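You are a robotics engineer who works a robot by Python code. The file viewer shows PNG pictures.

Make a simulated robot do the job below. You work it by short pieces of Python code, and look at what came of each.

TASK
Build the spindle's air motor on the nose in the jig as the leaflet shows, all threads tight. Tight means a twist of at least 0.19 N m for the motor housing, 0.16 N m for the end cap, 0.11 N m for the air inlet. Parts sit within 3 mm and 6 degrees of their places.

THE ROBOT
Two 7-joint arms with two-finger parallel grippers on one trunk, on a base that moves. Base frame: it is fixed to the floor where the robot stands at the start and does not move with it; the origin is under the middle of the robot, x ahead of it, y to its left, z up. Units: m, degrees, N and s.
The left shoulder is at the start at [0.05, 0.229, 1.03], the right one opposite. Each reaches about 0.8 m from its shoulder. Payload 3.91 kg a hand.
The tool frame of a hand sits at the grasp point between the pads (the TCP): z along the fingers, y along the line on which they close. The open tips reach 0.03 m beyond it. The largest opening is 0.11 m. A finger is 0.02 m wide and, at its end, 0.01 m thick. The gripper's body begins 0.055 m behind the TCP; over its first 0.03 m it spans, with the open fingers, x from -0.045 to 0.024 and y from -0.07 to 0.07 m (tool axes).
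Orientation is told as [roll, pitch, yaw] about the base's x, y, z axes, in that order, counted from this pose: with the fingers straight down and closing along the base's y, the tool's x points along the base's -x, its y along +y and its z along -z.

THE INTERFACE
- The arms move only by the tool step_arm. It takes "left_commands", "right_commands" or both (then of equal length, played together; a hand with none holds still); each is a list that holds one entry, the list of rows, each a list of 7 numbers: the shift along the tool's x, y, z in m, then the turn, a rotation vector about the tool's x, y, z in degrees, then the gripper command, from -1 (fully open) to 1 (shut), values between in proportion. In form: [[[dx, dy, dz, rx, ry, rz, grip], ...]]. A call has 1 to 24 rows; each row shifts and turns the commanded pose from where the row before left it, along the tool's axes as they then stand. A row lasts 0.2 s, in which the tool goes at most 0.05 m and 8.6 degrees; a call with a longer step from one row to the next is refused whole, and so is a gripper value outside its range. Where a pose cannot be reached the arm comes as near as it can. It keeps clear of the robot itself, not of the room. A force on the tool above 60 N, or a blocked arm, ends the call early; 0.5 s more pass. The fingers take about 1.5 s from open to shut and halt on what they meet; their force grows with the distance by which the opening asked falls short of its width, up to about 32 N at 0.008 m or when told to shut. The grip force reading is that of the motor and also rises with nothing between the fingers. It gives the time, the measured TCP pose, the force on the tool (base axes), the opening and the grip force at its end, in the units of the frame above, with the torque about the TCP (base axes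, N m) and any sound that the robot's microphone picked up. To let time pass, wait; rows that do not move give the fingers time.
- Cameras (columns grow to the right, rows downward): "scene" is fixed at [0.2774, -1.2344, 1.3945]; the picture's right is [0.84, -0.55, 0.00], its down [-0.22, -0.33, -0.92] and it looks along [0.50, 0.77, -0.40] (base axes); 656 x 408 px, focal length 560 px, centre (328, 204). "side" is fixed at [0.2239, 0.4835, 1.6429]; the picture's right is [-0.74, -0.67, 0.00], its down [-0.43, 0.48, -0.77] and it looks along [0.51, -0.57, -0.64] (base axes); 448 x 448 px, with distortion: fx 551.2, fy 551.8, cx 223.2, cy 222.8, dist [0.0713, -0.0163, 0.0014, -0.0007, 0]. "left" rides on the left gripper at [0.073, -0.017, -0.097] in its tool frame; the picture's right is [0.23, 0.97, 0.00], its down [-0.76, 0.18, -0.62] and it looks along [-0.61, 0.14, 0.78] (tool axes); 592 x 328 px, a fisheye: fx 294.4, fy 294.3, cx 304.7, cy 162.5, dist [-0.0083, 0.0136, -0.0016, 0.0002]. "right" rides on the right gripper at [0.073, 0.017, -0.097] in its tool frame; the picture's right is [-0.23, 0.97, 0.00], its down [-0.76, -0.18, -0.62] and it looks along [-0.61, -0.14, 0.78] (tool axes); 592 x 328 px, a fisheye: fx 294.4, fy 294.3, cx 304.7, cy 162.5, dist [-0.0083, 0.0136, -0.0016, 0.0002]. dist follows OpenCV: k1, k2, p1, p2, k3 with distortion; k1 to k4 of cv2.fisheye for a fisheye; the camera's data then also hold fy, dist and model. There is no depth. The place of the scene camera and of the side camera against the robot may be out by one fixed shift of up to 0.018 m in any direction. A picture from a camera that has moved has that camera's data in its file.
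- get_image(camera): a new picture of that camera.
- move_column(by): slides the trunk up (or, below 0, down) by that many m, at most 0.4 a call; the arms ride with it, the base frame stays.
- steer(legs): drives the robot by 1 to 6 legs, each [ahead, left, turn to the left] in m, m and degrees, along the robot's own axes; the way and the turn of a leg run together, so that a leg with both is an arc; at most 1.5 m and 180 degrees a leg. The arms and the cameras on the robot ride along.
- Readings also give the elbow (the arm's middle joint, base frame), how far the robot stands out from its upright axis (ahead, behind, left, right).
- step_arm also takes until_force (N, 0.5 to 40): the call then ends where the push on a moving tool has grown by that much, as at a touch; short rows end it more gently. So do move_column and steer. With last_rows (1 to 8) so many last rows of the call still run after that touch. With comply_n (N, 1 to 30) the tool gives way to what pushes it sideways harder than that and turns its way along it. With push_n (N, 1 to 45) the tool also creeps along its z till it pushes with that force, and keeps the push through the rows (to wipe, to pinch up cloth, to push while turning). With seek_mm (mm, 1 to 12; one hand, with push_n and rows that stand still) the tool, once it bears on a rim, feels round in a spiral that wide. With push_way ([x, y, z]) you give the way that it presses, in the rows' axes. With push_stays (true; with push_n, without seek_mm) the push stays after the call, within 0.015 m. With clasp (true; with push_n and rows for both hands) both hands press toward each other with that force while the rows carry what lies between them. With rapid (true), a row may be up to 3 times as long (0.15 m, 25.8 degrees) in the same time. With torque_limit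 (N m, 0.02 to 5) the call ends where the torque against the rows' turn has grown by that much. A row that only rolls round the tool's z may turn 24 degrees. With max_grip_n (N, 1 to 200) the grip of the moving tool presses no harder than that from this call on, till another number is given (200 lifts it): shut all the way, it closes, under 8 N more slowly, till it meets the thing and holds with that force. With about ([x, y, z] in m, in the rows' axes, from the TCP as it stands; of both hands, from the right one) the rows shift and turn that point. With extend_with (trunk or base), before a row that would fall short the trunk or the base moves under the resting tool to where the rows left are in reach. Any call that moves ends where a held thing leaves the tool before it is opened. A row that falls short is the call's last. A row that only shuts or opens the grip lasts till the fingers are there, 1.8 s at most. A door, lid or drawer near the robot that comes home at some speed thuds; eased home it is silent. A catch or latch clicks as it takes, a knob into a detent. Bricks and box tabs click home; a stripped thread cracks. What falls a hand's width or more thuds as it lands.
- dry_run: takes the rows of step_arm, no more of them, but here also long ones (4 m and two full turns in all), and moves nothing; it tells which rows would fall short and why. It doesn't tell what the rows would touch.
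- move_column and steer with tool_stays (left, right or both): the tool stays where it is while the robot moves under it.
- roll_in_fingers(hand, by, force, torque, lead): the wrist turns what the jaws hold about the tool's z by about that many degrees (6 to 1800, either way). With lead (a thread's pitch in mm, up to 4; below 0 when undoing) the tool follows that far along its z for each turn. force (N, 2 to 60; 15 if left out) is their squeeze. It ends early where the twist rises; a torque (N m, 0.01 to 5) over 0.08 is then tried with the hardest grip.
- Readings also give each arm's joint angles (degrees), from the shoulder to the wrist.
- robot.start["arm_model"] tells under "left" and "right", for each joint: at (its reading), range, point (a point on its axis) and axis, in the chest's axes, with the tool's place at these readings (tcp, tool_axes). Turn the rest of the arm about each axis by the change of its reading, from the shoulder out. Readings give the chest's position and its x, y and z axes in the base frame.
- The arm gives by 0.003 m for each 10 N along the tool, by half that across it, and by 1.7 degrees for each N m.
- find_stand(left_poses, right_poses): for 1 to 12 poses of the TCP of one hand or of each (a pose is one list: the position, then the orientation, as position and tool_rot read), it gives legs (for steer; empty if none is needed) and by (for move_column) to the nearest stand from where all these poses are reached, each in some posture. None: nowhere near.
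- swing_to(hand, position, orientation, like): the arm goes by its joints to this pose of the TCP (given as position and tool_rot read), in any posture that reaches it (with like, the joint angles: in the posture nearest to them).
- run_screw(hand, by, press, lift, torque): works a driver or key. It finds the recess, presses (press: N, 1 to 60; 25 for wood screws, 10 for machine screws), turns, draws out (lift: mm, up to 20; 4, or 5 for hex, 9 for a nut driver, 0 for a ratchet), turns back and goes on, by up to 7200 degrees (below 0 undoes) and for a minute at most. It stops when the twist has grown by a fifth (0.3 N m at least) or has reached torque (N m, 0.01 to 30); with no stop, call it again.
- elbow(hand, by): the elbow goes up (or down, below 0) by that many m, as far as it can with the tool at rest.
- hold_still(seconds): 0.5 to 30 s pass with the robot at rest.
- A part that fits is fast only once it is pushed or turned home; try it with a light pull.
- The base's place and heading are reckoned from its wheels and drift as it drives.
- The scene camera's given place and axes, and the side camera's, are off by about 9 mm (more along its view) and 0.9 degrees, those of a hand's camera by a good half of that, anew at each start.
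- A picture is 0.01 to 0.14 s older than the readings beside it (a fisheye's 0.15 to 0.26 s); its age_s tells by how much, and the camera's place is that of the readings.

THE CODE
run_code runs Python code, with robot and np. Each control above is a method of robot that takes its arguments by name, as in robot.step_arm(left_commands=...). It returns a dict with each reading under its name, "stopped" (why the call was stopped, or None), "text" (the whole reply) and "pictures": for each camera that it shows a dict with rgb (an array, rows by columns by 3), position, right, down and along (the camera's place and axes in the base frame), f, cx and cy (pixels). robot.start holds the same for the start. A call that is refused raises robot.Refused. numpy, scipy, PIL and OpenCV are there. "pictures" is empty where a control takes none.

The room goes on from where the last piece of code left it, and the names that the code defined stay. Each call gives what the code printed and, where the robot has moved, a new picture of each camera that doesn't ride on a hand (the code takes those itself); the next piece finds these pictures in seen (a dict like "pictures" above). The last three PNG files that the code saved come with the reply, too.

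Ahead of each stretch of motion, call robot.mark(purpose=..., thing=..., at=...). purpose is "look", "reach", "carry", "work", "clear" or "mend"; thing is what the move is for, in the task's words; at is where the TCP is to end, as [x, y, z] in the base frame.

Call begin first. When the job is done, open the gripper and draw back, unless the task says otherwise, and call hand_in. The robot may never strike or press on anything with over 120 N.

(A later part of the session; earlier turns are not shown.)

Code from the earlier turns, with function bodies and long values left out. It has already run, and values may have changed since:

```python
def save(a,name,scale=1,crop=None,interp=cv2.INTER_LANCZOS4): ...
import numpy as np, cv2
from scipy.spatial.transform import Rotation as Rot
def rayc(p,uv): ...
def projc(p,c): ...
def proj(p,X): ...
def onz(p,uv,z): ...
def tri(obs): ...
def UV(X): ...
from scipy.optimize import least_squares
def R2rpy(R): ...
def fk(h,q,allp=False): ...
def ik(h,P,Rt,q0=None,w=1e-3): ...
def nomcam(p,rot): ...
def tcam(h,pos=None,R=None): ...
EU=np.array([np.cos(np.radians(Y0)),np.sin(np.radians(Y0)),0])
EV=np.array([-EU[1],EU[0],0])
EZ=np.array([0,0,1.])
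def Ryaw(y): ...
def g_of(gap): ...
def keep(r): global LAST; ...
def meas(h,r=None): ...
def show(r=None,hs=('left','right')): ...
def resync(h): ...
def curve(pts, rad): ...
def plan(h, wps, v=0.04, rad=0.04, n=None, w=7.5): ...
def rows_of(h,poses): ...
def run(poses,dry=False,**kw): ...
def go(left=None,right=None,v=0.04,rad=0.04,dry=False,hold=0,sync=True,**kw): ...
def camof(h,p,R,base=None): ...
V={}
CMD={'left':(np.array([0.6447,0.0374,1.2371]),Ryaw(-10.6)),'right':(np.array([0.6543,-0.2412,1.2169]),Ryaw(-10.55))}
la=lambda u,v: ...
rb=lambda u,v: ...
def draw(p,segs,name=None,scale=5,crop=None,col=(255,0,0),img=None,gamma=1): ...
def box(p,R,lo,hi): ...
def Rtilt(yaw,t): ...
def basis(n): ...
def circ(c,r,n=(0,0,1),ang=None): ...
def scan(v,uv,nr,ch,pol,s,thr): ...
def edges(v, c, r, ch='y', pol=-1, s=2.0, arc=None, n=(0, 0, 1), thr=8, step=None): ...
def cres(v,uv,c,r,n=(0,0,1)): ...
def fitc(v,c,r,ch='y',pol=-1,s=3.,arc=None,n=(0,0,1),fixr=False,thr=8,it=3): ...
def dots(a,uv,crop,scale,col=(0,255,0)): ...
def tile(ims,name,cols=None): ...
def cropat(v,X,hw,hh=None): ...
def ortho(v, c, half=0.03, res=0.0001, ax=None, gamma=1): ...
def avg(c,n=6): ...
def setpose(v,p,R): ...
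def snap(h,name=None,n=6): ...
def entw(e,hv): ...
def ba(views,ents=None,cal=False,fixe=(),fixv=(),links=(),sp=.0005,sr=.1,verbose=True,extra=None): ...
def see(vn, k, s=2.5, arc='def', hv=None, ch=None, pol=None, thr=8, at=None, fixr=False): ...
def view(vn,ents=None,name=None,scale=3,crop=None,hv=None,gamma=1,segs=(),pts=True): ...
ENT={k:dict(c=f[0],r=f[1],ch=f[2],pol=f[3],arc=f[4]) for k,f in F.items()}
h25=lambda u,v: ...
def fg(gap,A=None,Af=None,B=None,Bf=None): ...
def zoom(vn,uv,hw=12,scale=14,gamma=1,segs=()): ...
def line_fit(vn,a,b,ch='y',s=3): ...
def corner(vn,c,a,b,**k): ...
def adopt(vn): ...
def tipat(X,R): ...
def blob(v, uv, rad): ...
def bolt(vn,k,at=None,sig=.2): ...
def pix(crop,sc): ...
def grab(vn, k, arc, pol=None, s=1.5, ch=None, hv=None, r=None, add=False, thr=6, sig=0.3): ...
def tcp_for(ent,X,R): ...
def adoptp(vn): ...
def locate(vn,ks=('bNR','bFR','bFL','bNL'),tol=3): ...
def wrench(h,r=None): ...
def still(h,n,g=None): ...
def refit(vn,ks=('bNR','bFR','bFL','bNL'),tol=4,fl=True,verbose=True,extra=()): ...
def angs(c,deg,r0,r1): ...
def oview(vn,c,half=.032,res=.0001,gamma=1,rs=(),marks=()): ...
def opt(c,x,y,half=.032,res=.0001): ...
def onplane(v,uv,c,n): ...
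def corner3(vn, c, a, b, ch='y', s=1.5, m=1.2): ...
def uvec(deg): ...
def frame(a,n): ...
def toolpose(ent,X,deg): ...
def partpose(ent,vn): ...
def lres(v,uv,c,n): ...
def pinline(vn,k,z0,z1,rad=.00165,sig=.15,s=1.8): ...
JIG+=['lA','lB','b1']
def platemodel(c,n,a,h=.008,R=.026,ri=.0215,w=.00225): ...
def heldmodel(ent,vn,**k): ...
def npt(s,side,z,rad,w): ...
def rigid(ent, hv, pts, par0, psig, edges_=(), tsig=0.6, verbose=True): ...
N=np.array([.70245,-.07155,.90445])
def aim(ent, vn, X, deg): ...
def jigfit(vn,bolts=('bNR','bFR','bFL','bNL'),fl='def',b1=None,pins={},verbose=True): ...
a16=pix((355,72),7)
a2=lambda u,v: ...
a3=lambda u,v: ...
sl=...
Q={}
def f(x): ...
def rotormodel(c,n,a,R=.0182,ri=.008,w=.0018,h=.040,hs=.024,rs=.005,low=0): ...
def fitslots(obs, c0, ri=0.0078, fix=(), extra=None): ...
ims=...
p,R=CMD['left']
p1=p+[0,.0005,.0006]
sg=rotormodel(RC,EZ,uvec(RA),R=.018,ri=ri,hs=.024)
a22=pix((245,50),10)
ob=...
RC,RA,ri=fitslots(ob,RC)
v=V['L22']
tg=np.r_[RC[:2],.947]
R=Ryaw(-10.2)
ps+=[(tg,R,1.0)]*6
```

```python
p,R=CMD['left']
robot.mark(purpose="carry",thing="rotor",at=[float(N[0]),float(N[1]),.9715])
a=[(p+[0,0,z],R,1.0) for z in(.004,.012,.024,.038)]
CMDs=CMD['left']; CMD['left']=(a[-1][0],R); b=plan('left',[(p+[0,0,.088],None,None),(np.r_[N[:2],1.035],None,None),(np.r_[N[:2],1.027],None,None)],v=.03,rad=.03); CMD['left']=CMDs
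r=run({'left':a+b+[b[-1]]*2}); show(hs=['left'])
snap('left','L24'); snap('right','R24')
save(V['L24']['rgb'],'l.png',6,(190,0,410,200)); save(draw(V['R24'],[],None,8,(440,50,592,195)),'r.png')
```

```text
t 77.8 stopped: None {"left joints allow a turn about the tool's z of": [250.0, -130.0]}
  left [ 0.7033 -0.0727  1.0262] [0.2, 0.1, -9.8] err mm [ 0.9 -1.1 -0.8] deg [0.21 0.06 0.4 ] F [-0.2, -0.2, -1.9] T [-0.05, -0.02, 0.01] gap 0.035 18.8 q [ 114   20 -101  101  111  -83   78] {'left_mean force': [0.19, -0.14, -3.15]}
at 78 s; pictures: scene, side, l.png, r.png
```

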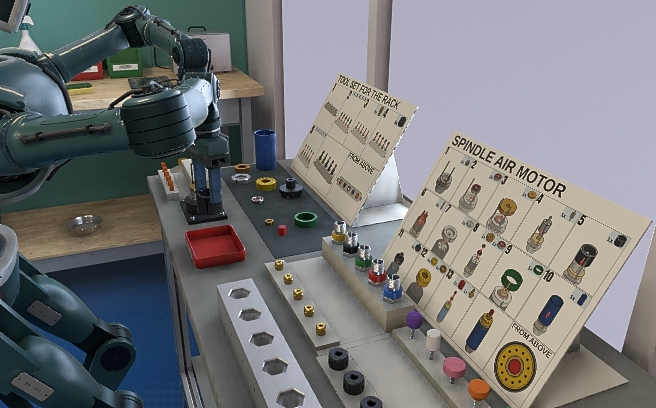

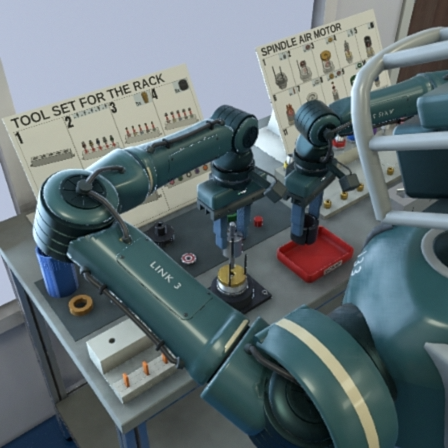

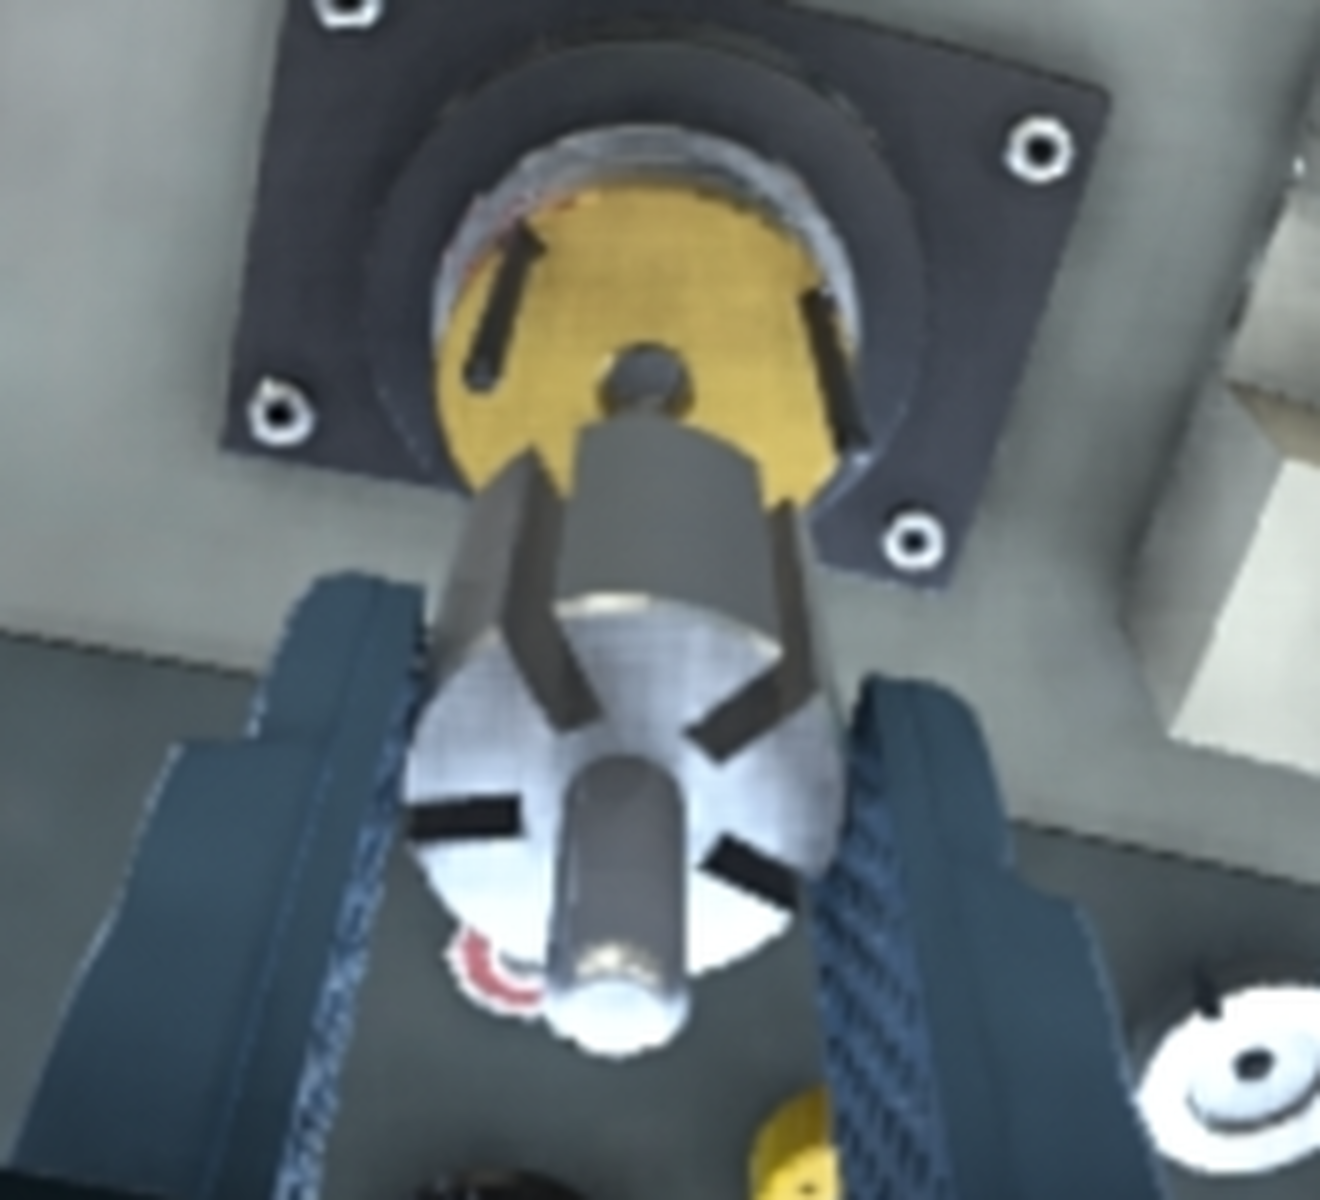

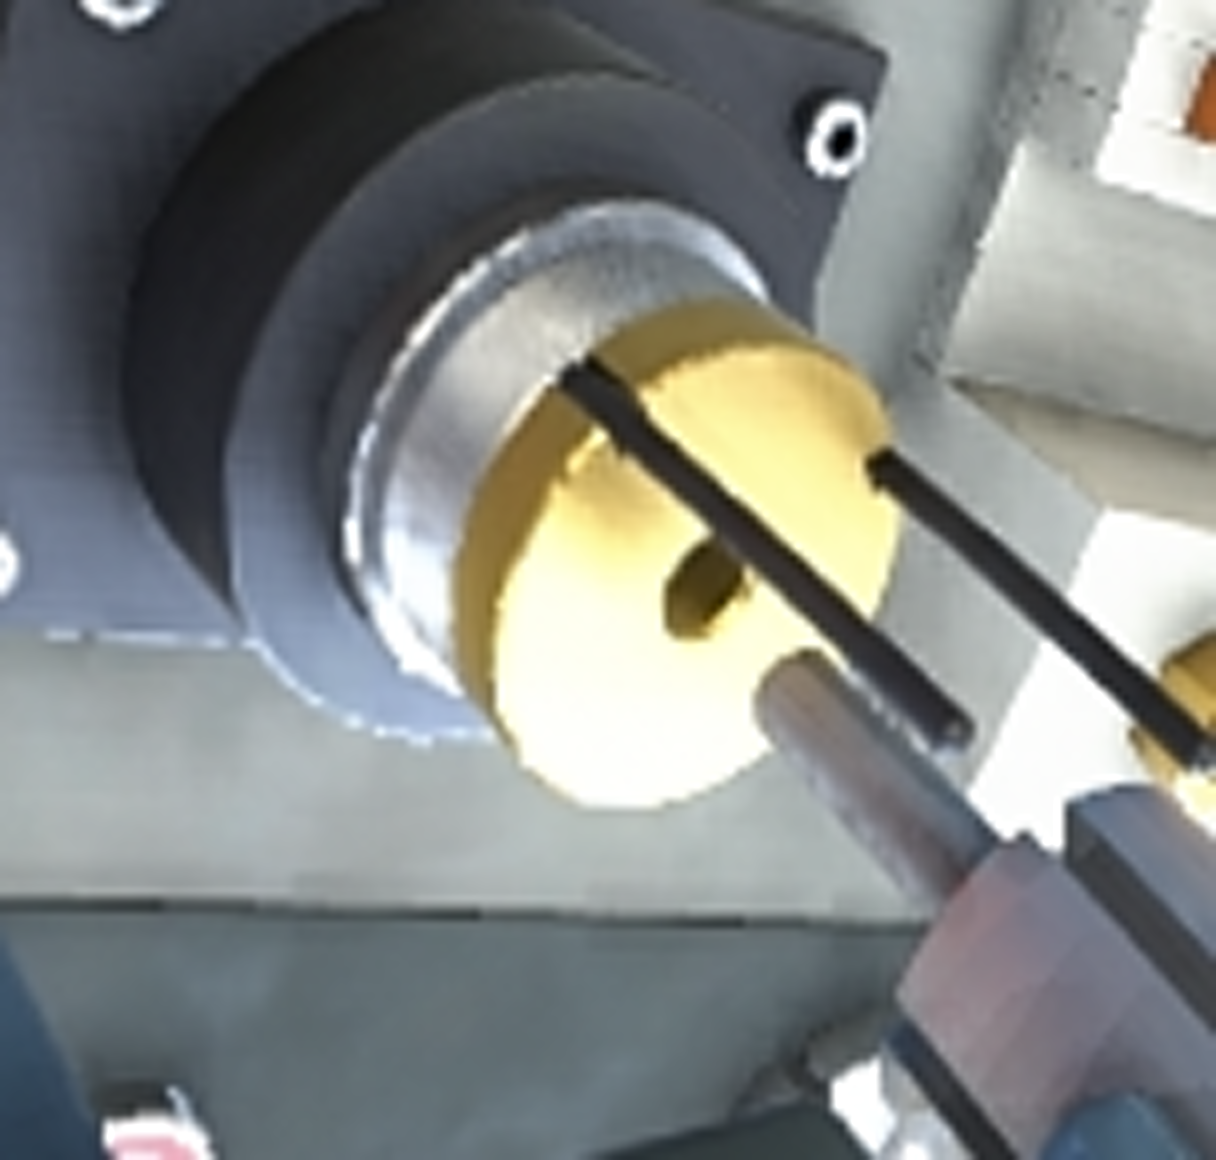

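```python
lib7=r'''
def rigid(ent,hv,pts,par0,psig,edges_=(),lines=(),tsig=.6,verbose=True,csig=5.):
    # the held part's pose in the tool, from points, rims and centre lines in any views
    e=ENT[ent]; F0=frame(e['a'],e['n']); c0=e['c'].copy(); keys=list(par0); H=V[hv]
    def un(x): return c0+x[:3]*1e-3,F0@Rot.from_rotvec(x[3:6],degrees=True).as_matrix(),{k:par0[k]+x[6+i]*1e-3 for i,k in enumerate(keys)}
    hold=lambda vn:V[vn] if V[vn]['hand']==e['hand'] else H
    def f(x,split=False):
        c,Fm,pa=un(x); r=[x[3:5]/tsig,x[5:6]/20,x[6:]*1e-3/np.array([psig[k] for k in keys]),x[:3]/csig]
        W=lambda q,vn:hold(vn)['tp']+hold(vn)['tR']@(c+Fm@np.array(q,float))
        for vn,fn,uv,s in pts: r.append((proj(V[vn],W(fn(pa),vn))-uv)/s)
        for vn,fn,uv,s in edges_: q,rad=fn(pa); r.append(cres(V[vn],uv,W(q,vn),rad,hold(vn)['tR']@Fm[:,2])/s/np.sqrt(max(len(uv)/4,1)))
        for vn,fn,uv,s in lines: r.append(lres(V[vn],uv,W(fn(pa),vn),hold(vn)['tR']@Fm[:,2])/s/np.sqrt(max(len(uv)/2,1)))
        return r if split else np.concatenate(r)
    s=least_squares(f,np.zeros(6+len(keys))); c,Fm,pa=un(s.x); e['c'],e['a'],e['n']=c,Fm[:,0],Fm[:,2]
    if verbose: print('c',np.round(c*1e3,2),'dx',np.round(s.x[:6],2),'sd',np.round(np.sqrt(np.diag(np.linalg.inv(s.jac.T@s.jac))),2),{k:round(float(v_)*1e3,2) for k,v_ in pa.items()},'\n res',[round(float(np.linalg.norm(q)),1) for q in f(s.x,True)[4:]])
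    return pa
def midline(vn,a0,a1,b0,b1,ch='y',s=1.5,n=10):
    # centre line between two edges, each given by two rough pixels
    v=V[vn]; E=[]
    for p,q in((a0,a1),(b0,b1)):
        uv=np.linspace(p,q,n); t=(q-p)/np.linalg.norm(q-p); e,ok=scan(v,uv,np.tile([t[1],-t[0]],(n,1)),ch,0,s,3); e[~ok]=uv[~ok]
        d=rayc(v,e); m=np.linalg.svd(d)[2][-1]; rr=np.abs(d@m); m=np.linalg.svd(d[rr<=np.percentile(rr,75)])[2][-1]; E.append((m,d))
    m0,m1=E[0][0],E[1][0]; m1=m1*np.sign(m0@m1); m=(m0+m1)/np.linalg.norm(m0+m1); d=E[0][1]+E[1][1]; d-=np.outer(d@m,m)
    return projc(v,d)
def notch(vn,p,q,po,qo,ch='y'):
    # the two inner corners p, q of a slot whose sides run to po, qo
    return [corner3(vn,p,q,po,ch),corner3(vn,q,p,qo,ch)]
'''
open('lib7.py','w').write(lib7); exec(lib7)
jigfit('L24',('bFR','bFL','bNL'),[(-70,70)],None,{'A':(.922,.955),'B':(.922,.955)}); jigfit('R24',('bNR','bFR','bNL'),None,None,{'A':(.922,.955),'B':(.922,.955)})
ENT['ph']=dict(c=np.r_[N[:2],.9145],r=.006,ch='R',pol=1,arc=None); ENT['pt']=dict(c=np.r_[N[:2],.9143],r=.0258,ch='ye',pol=-1,arc=None)
print(see('L24','ph',arc=[(-120,120)]),see('R24','ph'),see('L24','pt',arc=[(-110,110)]),see('R24','pt',arc=[(-150,-80),(70,110)]))
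ba(['L24','R24'],ents=['ph','pt'],fixe=JIG,links=[('ph','pt',np.zeros(3),.0002)])
v=V['L23']; ENT['hr']=dict(hand='left',c=v['tR'].T@(RC-v['tp']),n=v['tR'].T@EZ,a=v['tR'].T@uvec(RA),r=None)
l6=pix((190,0),6); r8=pix((440,50),8)
SL={216:((560,731),(603,716),(520,655),(565,640)),144:((686,735),(718,764),(765,682),(795,708)),72:((724,835),(696,865),(785,868),(770,900)),288:((523,837),(520,796),(425,842),(425,801))}
pts=[]
for a,q in SL.items():
    for uv,d in zip(notch('L24',*[l6(*x) for x in q]),(1,-1)): pts.append(('L24',(lambda p,a=a,d=d:npt(a,d,0,p['ri'],p['w'])),uv,.3))
lines=[('R24',lambda p:(0,0,0),midline('R24',r8(762,720),r8(900,885),r8(880,705),r8(990,832)),.3),('L24',lambda p:(0,0,0),midline('L24',l6(565,810),l6(549,960),l6(684,810),l6(688,960)),.3)]
pts+=[('R24',lambda p:(0,0,-p['h']-p['low']),r8(790,683),1.),('L24',lambda p:npt(216,-1,-p['h'],.0173,p['w']),l6(580,430),.6),('L24',lambda p:npt(216,1,-p['h'],.0173,p['w']),l6(532,447),.6),('L24',lambda p:npt(144,1,-p['h'],.0173,p['w']),l6(758,462),.6),('L24',lambda p:(0,0,p['hs']),l6(618,1017),.7),('R24',lambda p:npt(216,-1,-p['h'],.0173,p['w']),r8(1068,803),.7)]
RP=rigid('hr','L24',pts,dict(ri=.008,w=.0019,h=.040,low=.034,hs=.024),dict(ri=.001,w=.0005,h=.001,low=.004,hs=.002),lines=lines,tsig=.5)
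print(partpose('hr','L24'))
def heldrotor(vn): c,n=entw(ENT['hr'],V[vn]); return rotormodel(c,n,V[vn]['tR']@ENT['hr']['a'],R=.0177,**RP)
save(view('L24',['ph','pt'],None,6,(190,0,410,200),segs=heldrotor('L24')),'l.png'); save(view('R24',['ph','pt'],None,8,(440,50,592,195),segs=heldrotor('L24')),'r.png')
```

```text
resid {}
  view L24 [-0.08  0.21  0.06] [-0.03 -0.03 -0.02] vs cmd [ 1.22 -0.36 -0.21] [0.15 0.1  0.39]
resid {}
  view R24 [ 0.78 -0.05 -0.13] [-0.04 -0.03 -0.04] vs cmd [-0.2   0.03  0.45] [ 0.01  0.15 -0.26]
(array([0.09, 0.39, 0.  ]), np.float64(6.13), 22, np.float64(0.24)) (array([-0.1 , -0.41,  0.  ]), np.float64(5.07), 20, np.float64(0.15)) (array([-0.21,  0.33,  0.  ]), np.float64(26.04), 59, np.float64(0.29)) (array([0.67, 0.42, 0.  ]), np.float64(26.23), 30, np.float64(0.21))
resid {'L24:pt': 0.37}
   ph [702.83 -71.21 913.74] r 5.84 sd [0.12 0.09 0.21 0.21] 
   pt [702.89 -71.18 913.86] r 26.13 sd [0.12 0.11 0.24 0.2 ] 
  view L24 [0.05 0.22 0.18] [-0.04  0.01 -0.02] vs cmd [ 1.35 -0.35 -0.1 ] [0.15 0.14 0.4 ]
  view R24 [ 0.82  0.   -0.18] [-0.05 -0.02 -0.03] vs cmd [-0.16  0.09  0.39] [-0.    0.17 -0.25]
c [-0.28 -0.07 18.14] dx [-0.45 -0.27  1.12  0.1   0.12  0.94] sd [0.4  0.08 0.64 0.23 0.37 0.38 0.07 0.05 0.46 1.05 0.45] {'ri': 7.95, 'w': 2.17, 'h': 39.29, 'low': 39.56, 'hs': 25.53} 
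 res [0.3, 0.7, 1.2, 0.7, 1.6, 1.5, 1.5, 1.0, 0.7, 0.9, 1.1, 1.2, 0.8, 0.2, 0.7, 0.8]
(array([ 0.704 , -0.072 ,  1.0088]), np.float64(349.92461701624256), array([-0.004 , -0.0901]))
at 78 s; pictures: l.png, r.png
```

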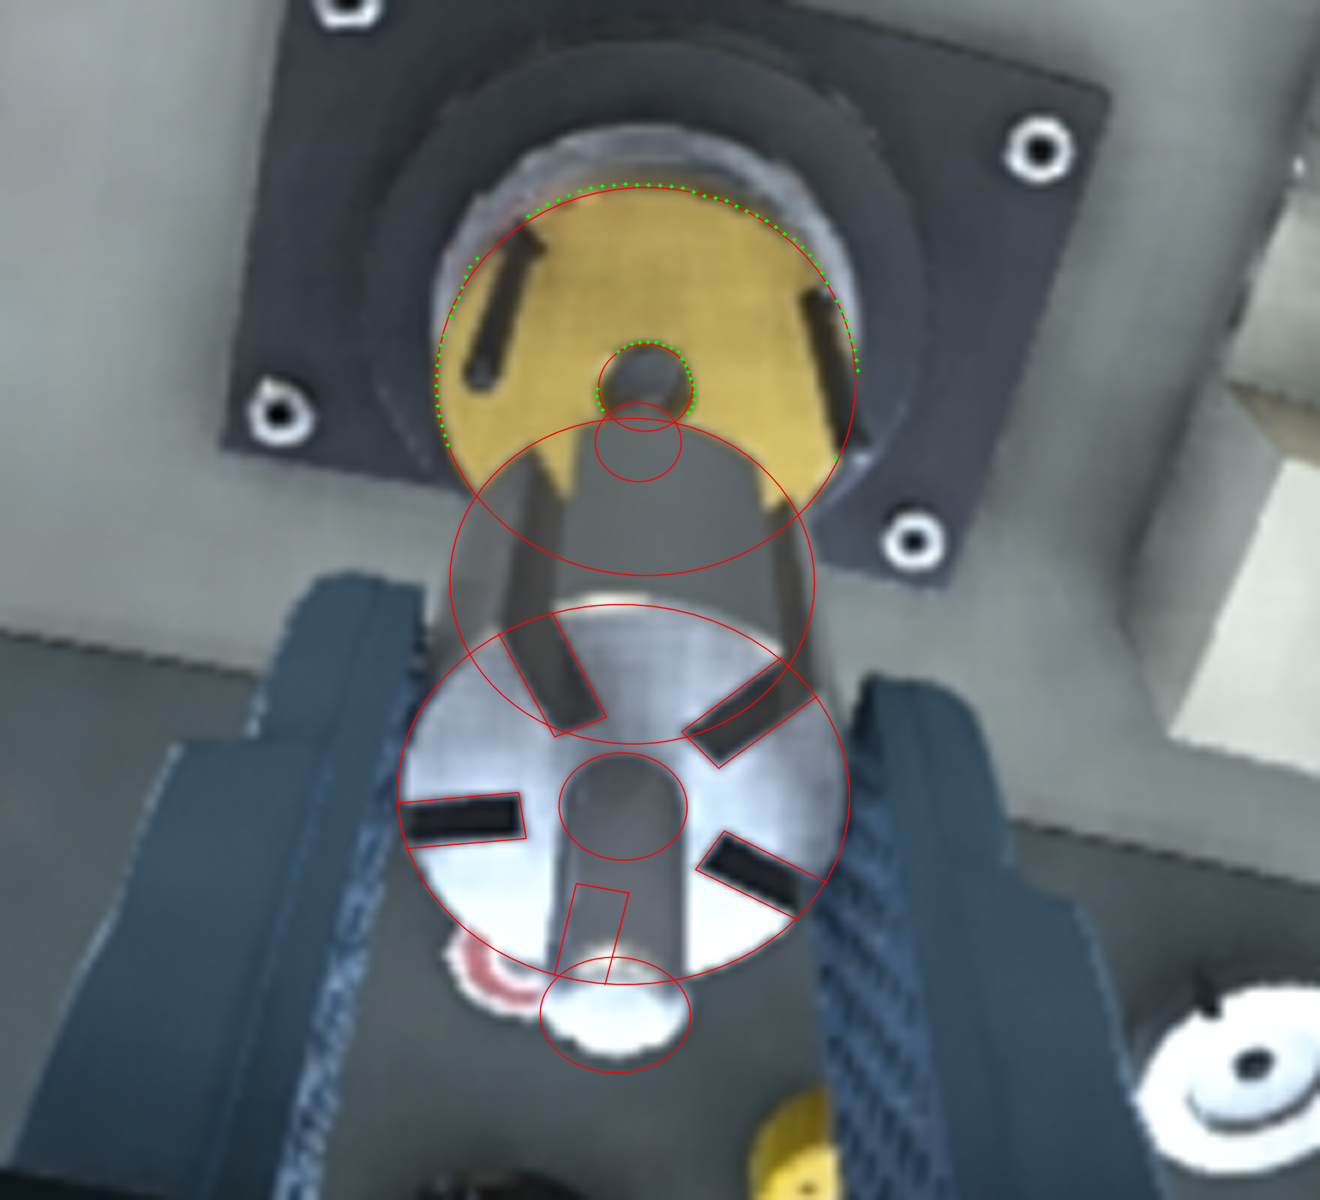

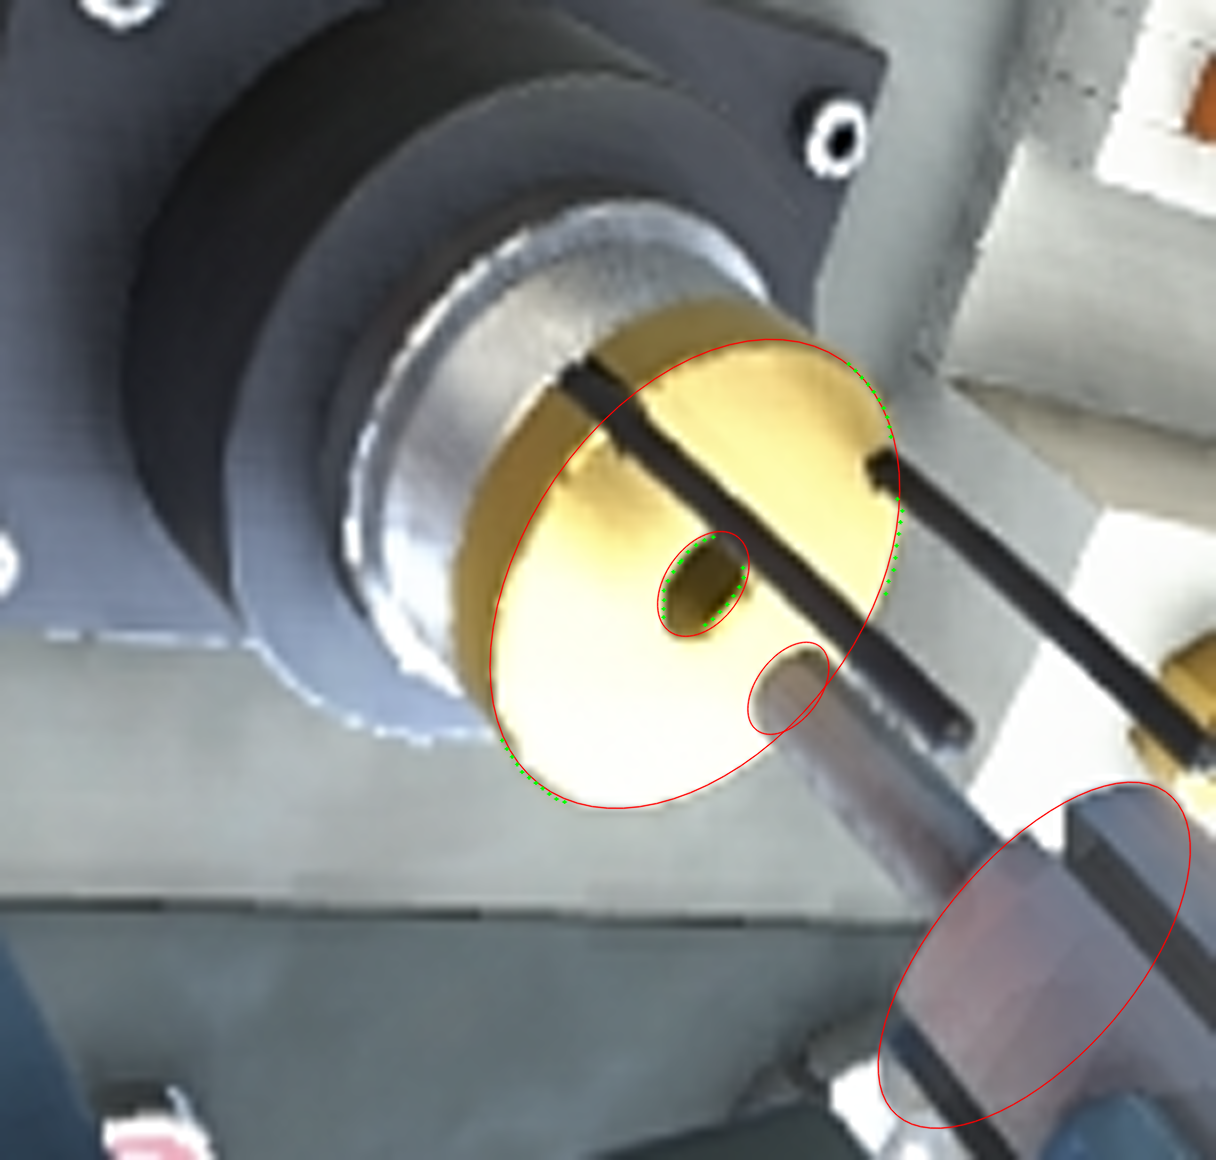

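```python
pl,Rl=aim('hr','L24',np.array([.7027,-.07135,.995]),350.2); Rl=CMD['left'][1]
r=go(left=[(pl+[0,0,.006],Rl,None),(pl,None,None)],v=.005,rad=.002,hold=2); show(hs=['left'])
snap('left','L25'); snap('right','R25')
jigfit('L25',('bFR','bFL','bNL','bNR'),[(-70,70)],None,{'A':(.922,.955),'B':(.922,.955)}); jigfit('R25',('bNR','bFR','bNL'),None,None,{'A':(.922,.945)})
print(partpose('hr','L25'))
v=V['R25']; c,n=entw(ENT['hr'],V['L25'])
def shaftline(vn,c,n,z0,z1,rad=.0048,ch='y',s=2):
    v=V[vn]; X=c+np.array([z0,z1])[:,None]*n; m=np.cross(n,c-v['position']); m/=np.linalg.norm(m); a=proj(v,X+m*rad); b=proj(v,X-m*rad)
    return midline(vn,a[0],a[1],b[0],b[1],ch,s)
uv=shaftline('R25',c,n,-.076,-.062,ch='b'); print('shaft line vs model px',lres(v,uv,c,n).round(2),'vs hole',lres(v,uv,ENT['ph']['c'],EZ).round(2))
save(view('R25',['ph'],None,12,(490,85,592,170),segs=heldrotor('L25')),'r.png'); save(view('L25',None,None,6,(190,0,410,200),segs=heldrotor('L25')),'l.png')
```

```text
t 79.3 stopped: None {"left joints allow a turn about the tool's z of": [250.0, -130.0]}
  left [ 0.7016 -0.0724  1.0133] [0.2, 0.1, -9.9] err mm [-0.9 -1.1  0.2] deg [ 0.07 -0.07 -0.1 ] F [0.4, -0.6, -2.7] T [-0.02, -0.01, 0.03] gap 0.035 18.9 q [ 112   20 -102  102  110  -82   79] {'left_mean force': [-0.1, 0.18, -3.0]}
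resid {}
  view L25 [ 0.43  0.05 -0.1 ] [-0.06 -0.06  0.02] vs cmd [ 0.51  0.03 -0.32] [ 0.02 -0.06 -0.09]
resid {}
  view R25 [ 0.86 -0.12 -0.13] [ 0.01  0.06 -0.05] vs cmd [-0.01 -0.08  0.5 ] [ 0.06  0.25 -0.28]
(array([ 0.7032, -0.0713,  0.9947]), np.float64(349.8301071993626), array([-0.0636, -0.1127]))
shaft line vs model px [-0.16 -0.16 -0.16 -0.15 -0.15 -0.15 -0.15 -0.15 -0.15 -0.15] vs hole [0.26 0.27 0.27 0.27 0.28 0.28 0.28 0.29 0.29 0.29]
at 79 s; pictures: scene, side, r.png, l.png
```

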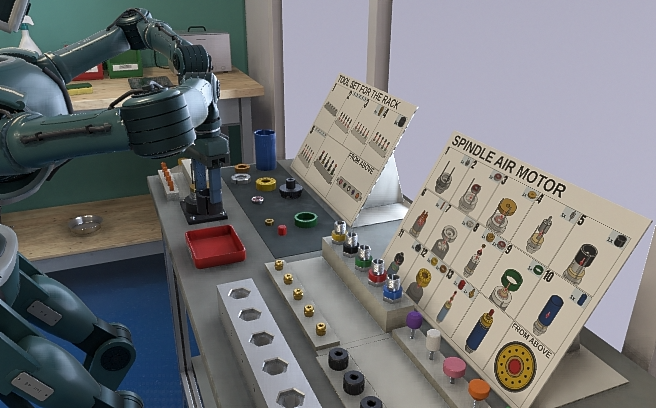

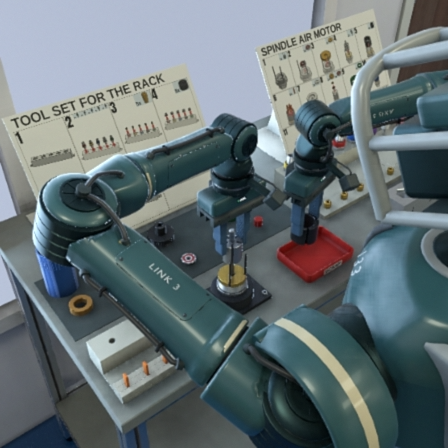

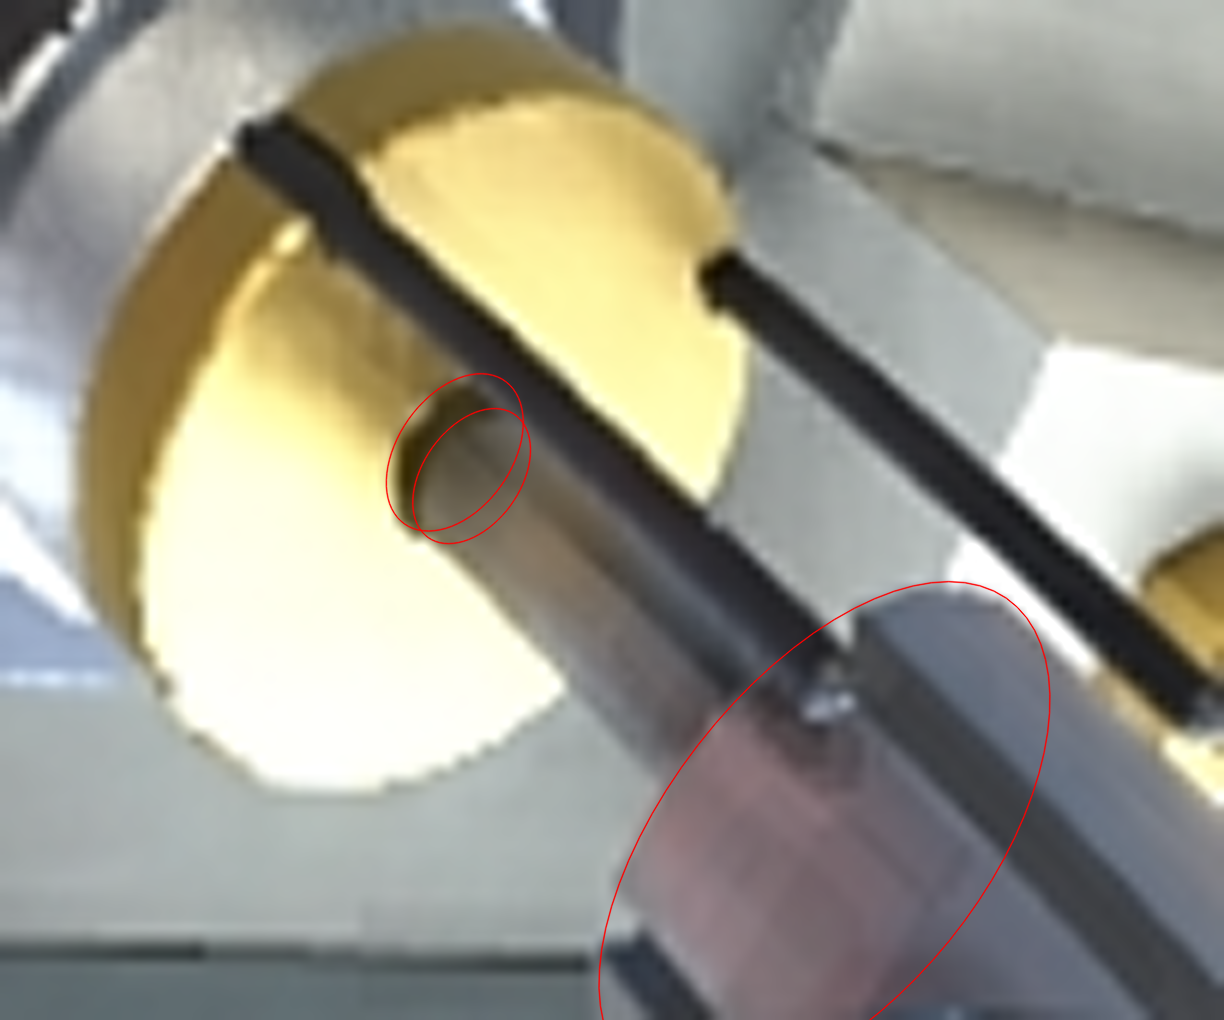

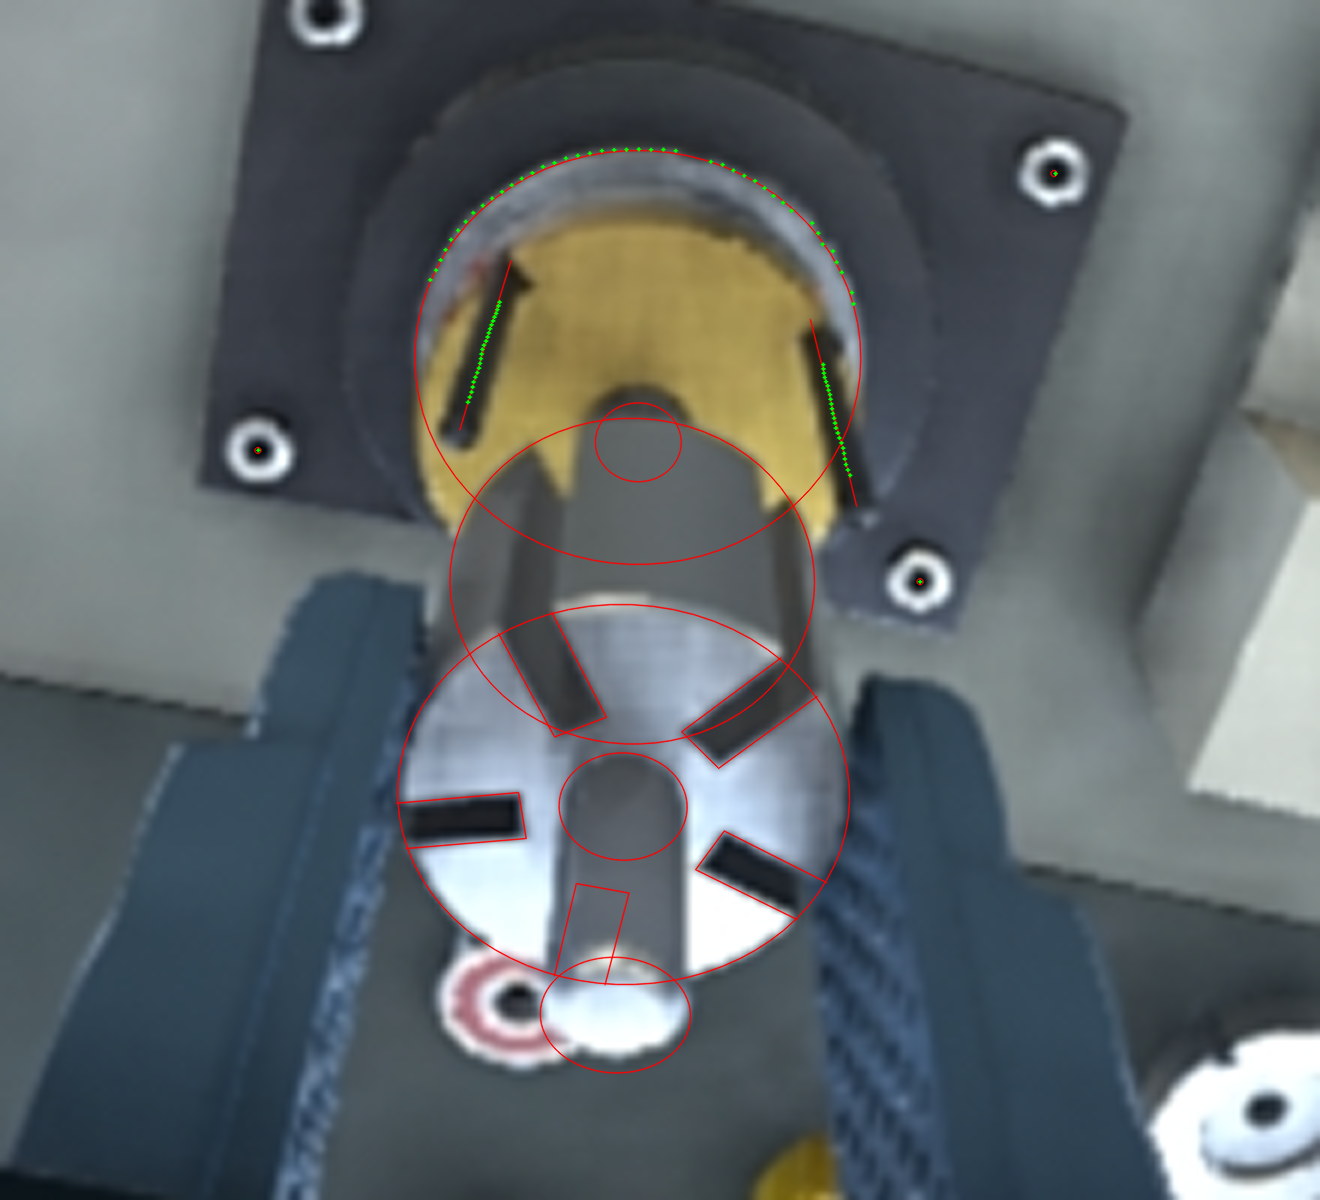

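```python
adopt('L25'); p,R=CMD['left']
zs=[.001,.0025,.0045,.0075,.0105,.0125,.015,.019,.023,.027,.031,.035,.038,.040,.042,.0435,.045]
r=run({'left':[(p+[-min(.00035+z*.025,.0007),-min(z*.015,.0002),-z],R,1.0) for z in zs]},until_force=6); show(hs=['left'])
snap('left','L26'); snap('right','R26')
jigfit('L26',('bNL','bNR'),[(-70,70)]); print(partpose('hr','L26'))
save(view('R26',['ph'],None,8,(440,50,592,195),segs=heldrotor('L26')),'r.png'); save(view('L26',None,None,5,(160,0,440,200),segs=heldrotor('L26')),'l.png')
```

```text
t 83.2 stopped: stopped in row 17 (left hand): the force on the tool changed by as much as was asked; the commanded pose now lies on the row's line, as far along as the tool got {"left joints allow a turn about the tool's z of": [250.0, -120.0], 'stopped in row 17 (left hand)': "the force on the tool changed by as much as was asked; the commanded pose now lies on the row's line, as far along as the tool got"}
  left [ 0.7022 -0.0706  0.9724] [0.2, 0.2, -9.9] err mm [-0.1  0.8  4.6] deg [ 0.06  0.09 -0.  ] F [0.2, 0.5, -2.6] T [0.02, 0.0, 0.0] gap 0.035 19.3 q [ 109   20 -105  103  106  -78   80] {}
resid {}
  view L26 [ 0.37 -0.25  0.28] [-0.08 -0.    0.03] vs cmd [0.31 0.08 4.95] [-0.07  0.1   0.04]
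(array([ 0.7028, -0.0714,  0.9546]), np.float64(349.8694323139812), array([ 0.0348, -0.045 ]))
at 83 s; pictures: scene, side, r.png, l.png
```

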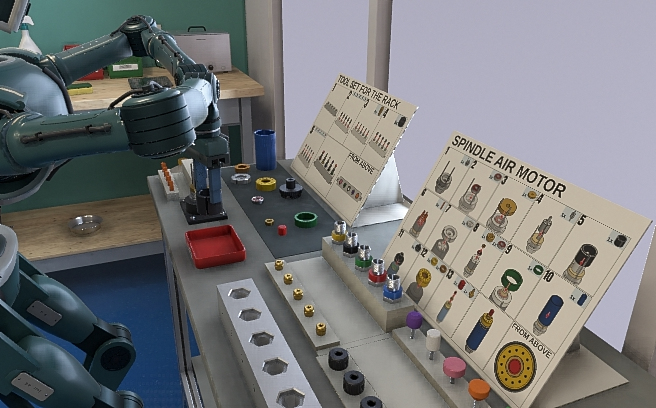

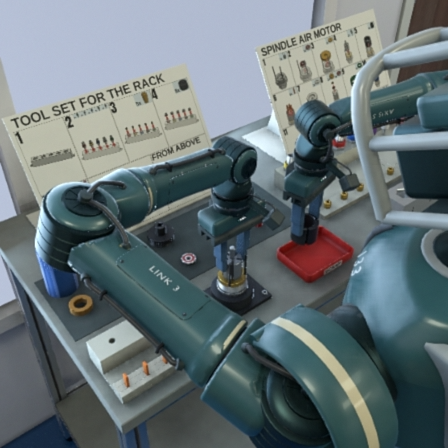

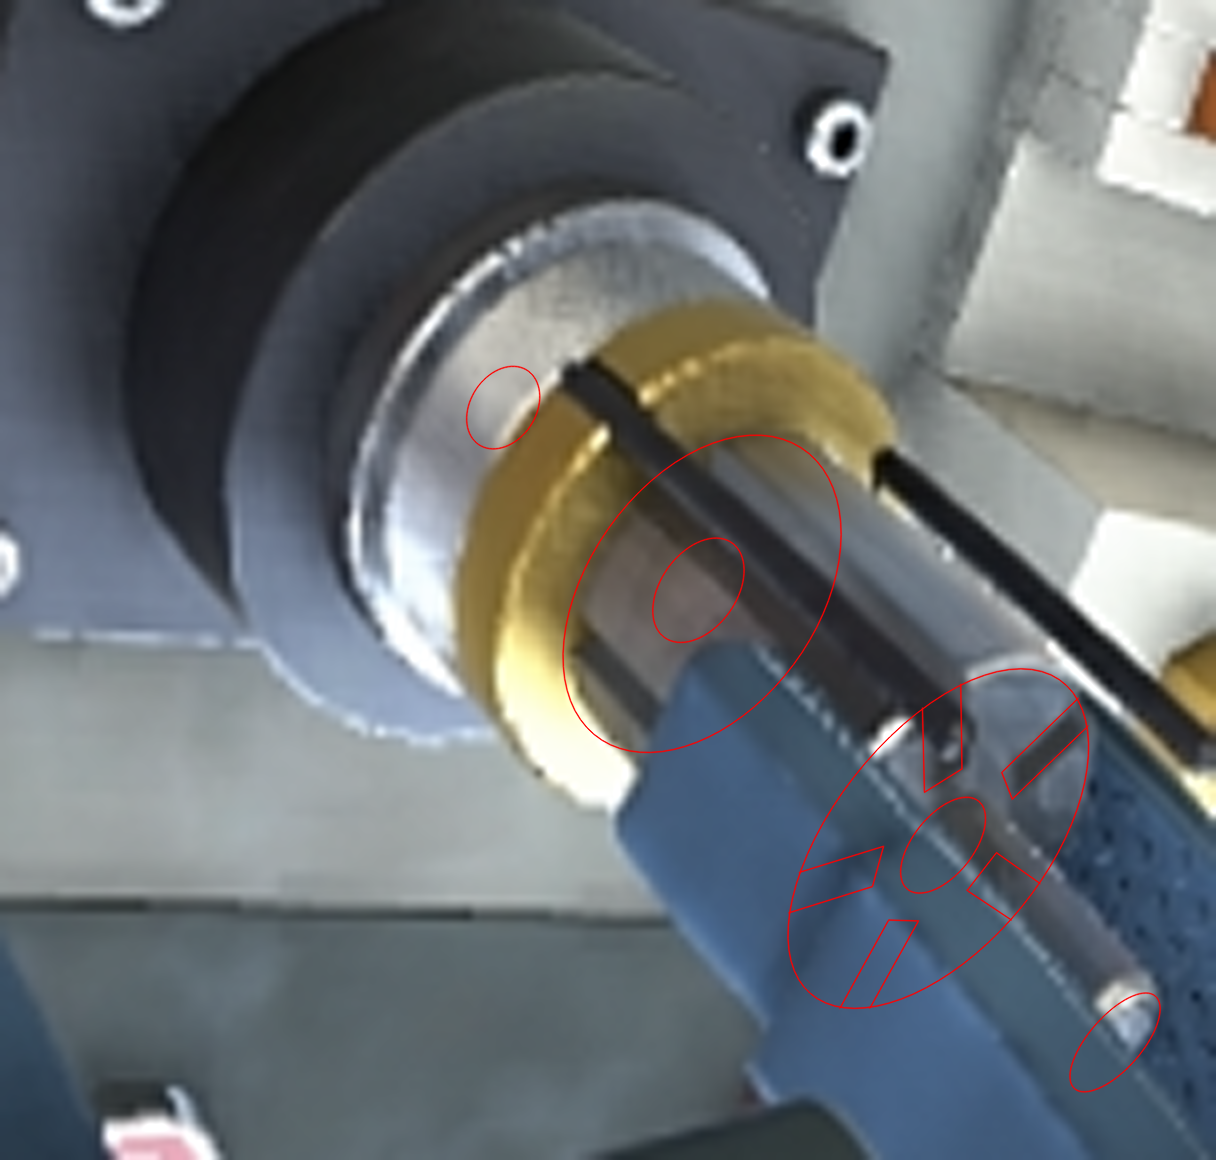

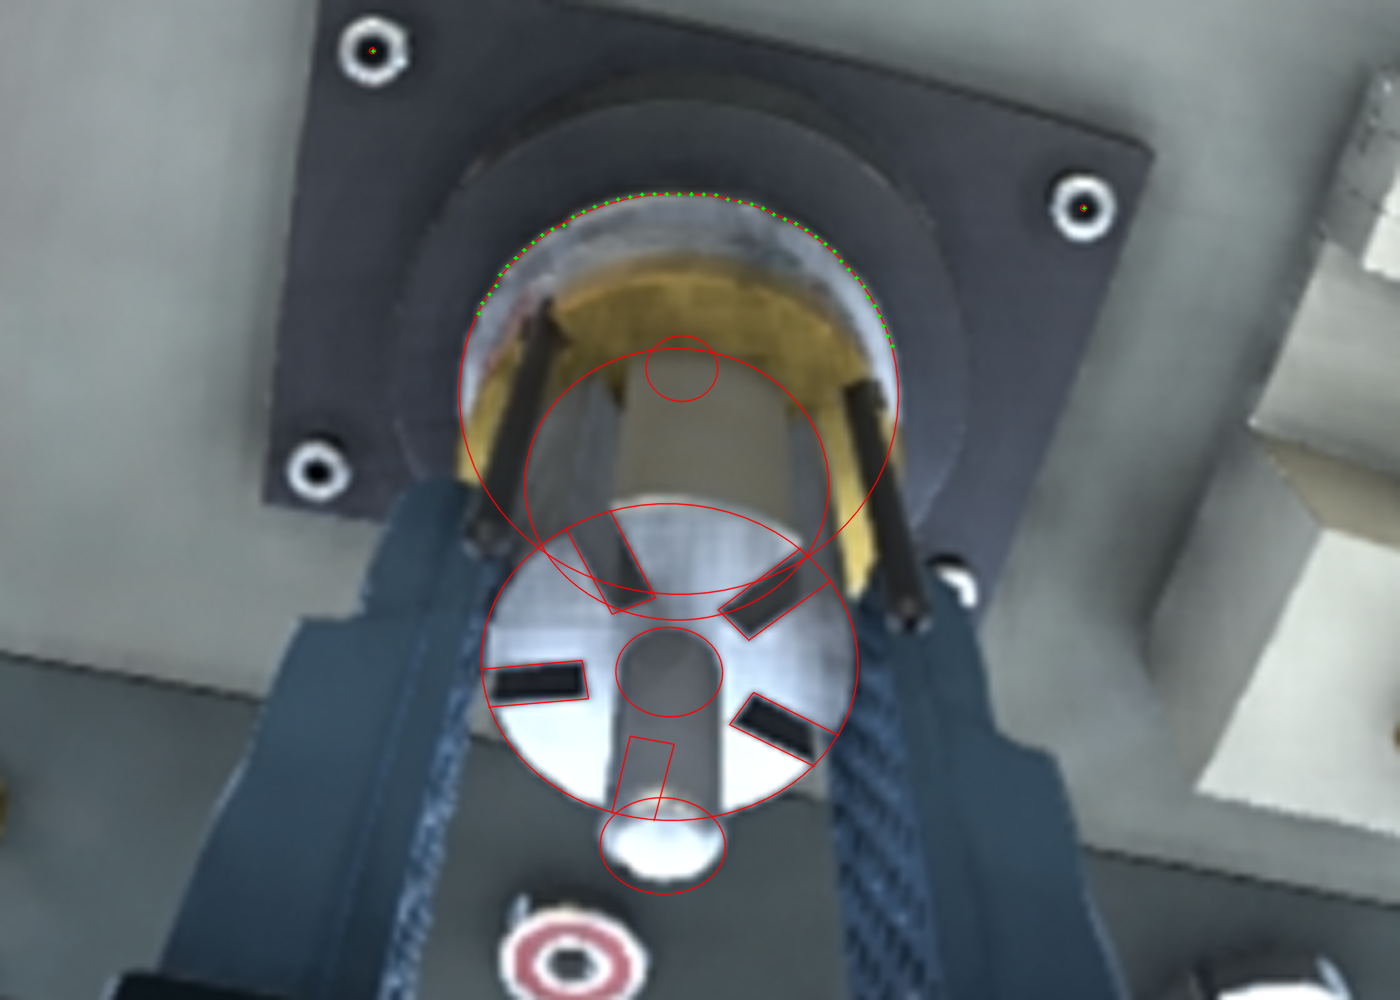

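```python
b1_=pix((290,10),11)
v5,e=tri([(V['L16'],pix((330,0),9)(1084,168)),(V['L2'],h25(1203,42)),(V['L3'],h25(1362,439)),(V['L1'],b1_(1158,874-405))]); print(v5,e)
VN=[onz(V['L1'],b1_(x,y-405),v5[2]) for x,y in((184,628),(444,688),(692,747),(932,808),(1158,874))]; print(np.array(VN)); print(np.diff(VN,axis=0))
for q in((1097,113),(1122,122),(1078,225),(1040,215)): X=onz(V['L16'],pix((330,0),9)(*q),v5[2])-v5; print(X@EU*1e3,X@EV*1e3)
```

```text
[0.6934 0.1911 0.8921] [array([-1.1, -0.7]), array([-0.6,  0.4]), array([0.2, 0.5]), array([ 0.3, -0.1])]
[[0.6688 0.0489 0.8921]
 [0.6756 0.0849 0.8921]
 [0.6816 0.1202 0.8921]
 [0.6875 0.1556 0.8921]
 [0.6937 0.1907 0.8921]]
[[0.0068 0.036  0.    ]
 [0.0061 0.0353 0.    ]
 [0.0058 0.0354 0.    ]
 [0.0063 0.0351 0.    ]]
-4.025919742303406 0.37883568228963055
-4.026804788750156 2.4992368375666314
4.468027184270607 2.1436501907006464
4.6779101329898625 -1.0129754969423164
at 83 s; pictures: none, as the robot has not moved
```

```python
v=V['L26']; CMD['left']=(v['tp'].copy(),v['tR'].copy()); p,R=CMD['left']
robot.mark(purpose="clear",thing="rotor",at=list(map(float,p+[0,0,.05])))
r=run({'left':[(p-[0,0,.0003],R,g_of(.044))]*3})
VN=[np.array([.6934,.1911,.8921])-.036*i*uvec(79.9) for i in range(5)]
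robot.mark(purpose="reach",thing="vane",at=list(map(float,VN[0]+[0,0,.024])))
tg=VN[0]-.0033*EU
r=go(left=[(p+[0,0,.062],None,None),(p+[0,0,.062]+.05*EV,None,None),(tg+[0,-.01,.10],-10.1,.018),(tg+[0,0,.048],None,None)],rad=.02,hold=2); show(hs=['left'])
snap('left','L27'); snap('right','R27')
save(draw(V['L27'],[q for q in VN],None,2.5),'l.png'); save(draw(V['R27'],[],None,8,(440,50,592,195)),'r.png'); save(draw(V['L27'],[VN[0]],None,12,(250,55,350,135)),'a.png')
```

```text
t 86.9 stopped: None {"left joints allow a turn about the tool's z of": [220.0, -110.0]}
  left [0.6886 0.1916 0.941 ] [0.0, -0.1, -10.2] err mm [-1.6 -0.1  0.9] deg [-0.02 -0.1  -0.1 ] F [-0.1, -0.6, -0.7] T [0.0, 0.0, 0.01] gap 0.0182 0.2 q [ 111   72 -112  129   93  -84   55] {'left_mean force': [0.07, 0.06, -0.79]}
at 87 s; pictures: scene, side, l.png, r.png, a.png
```

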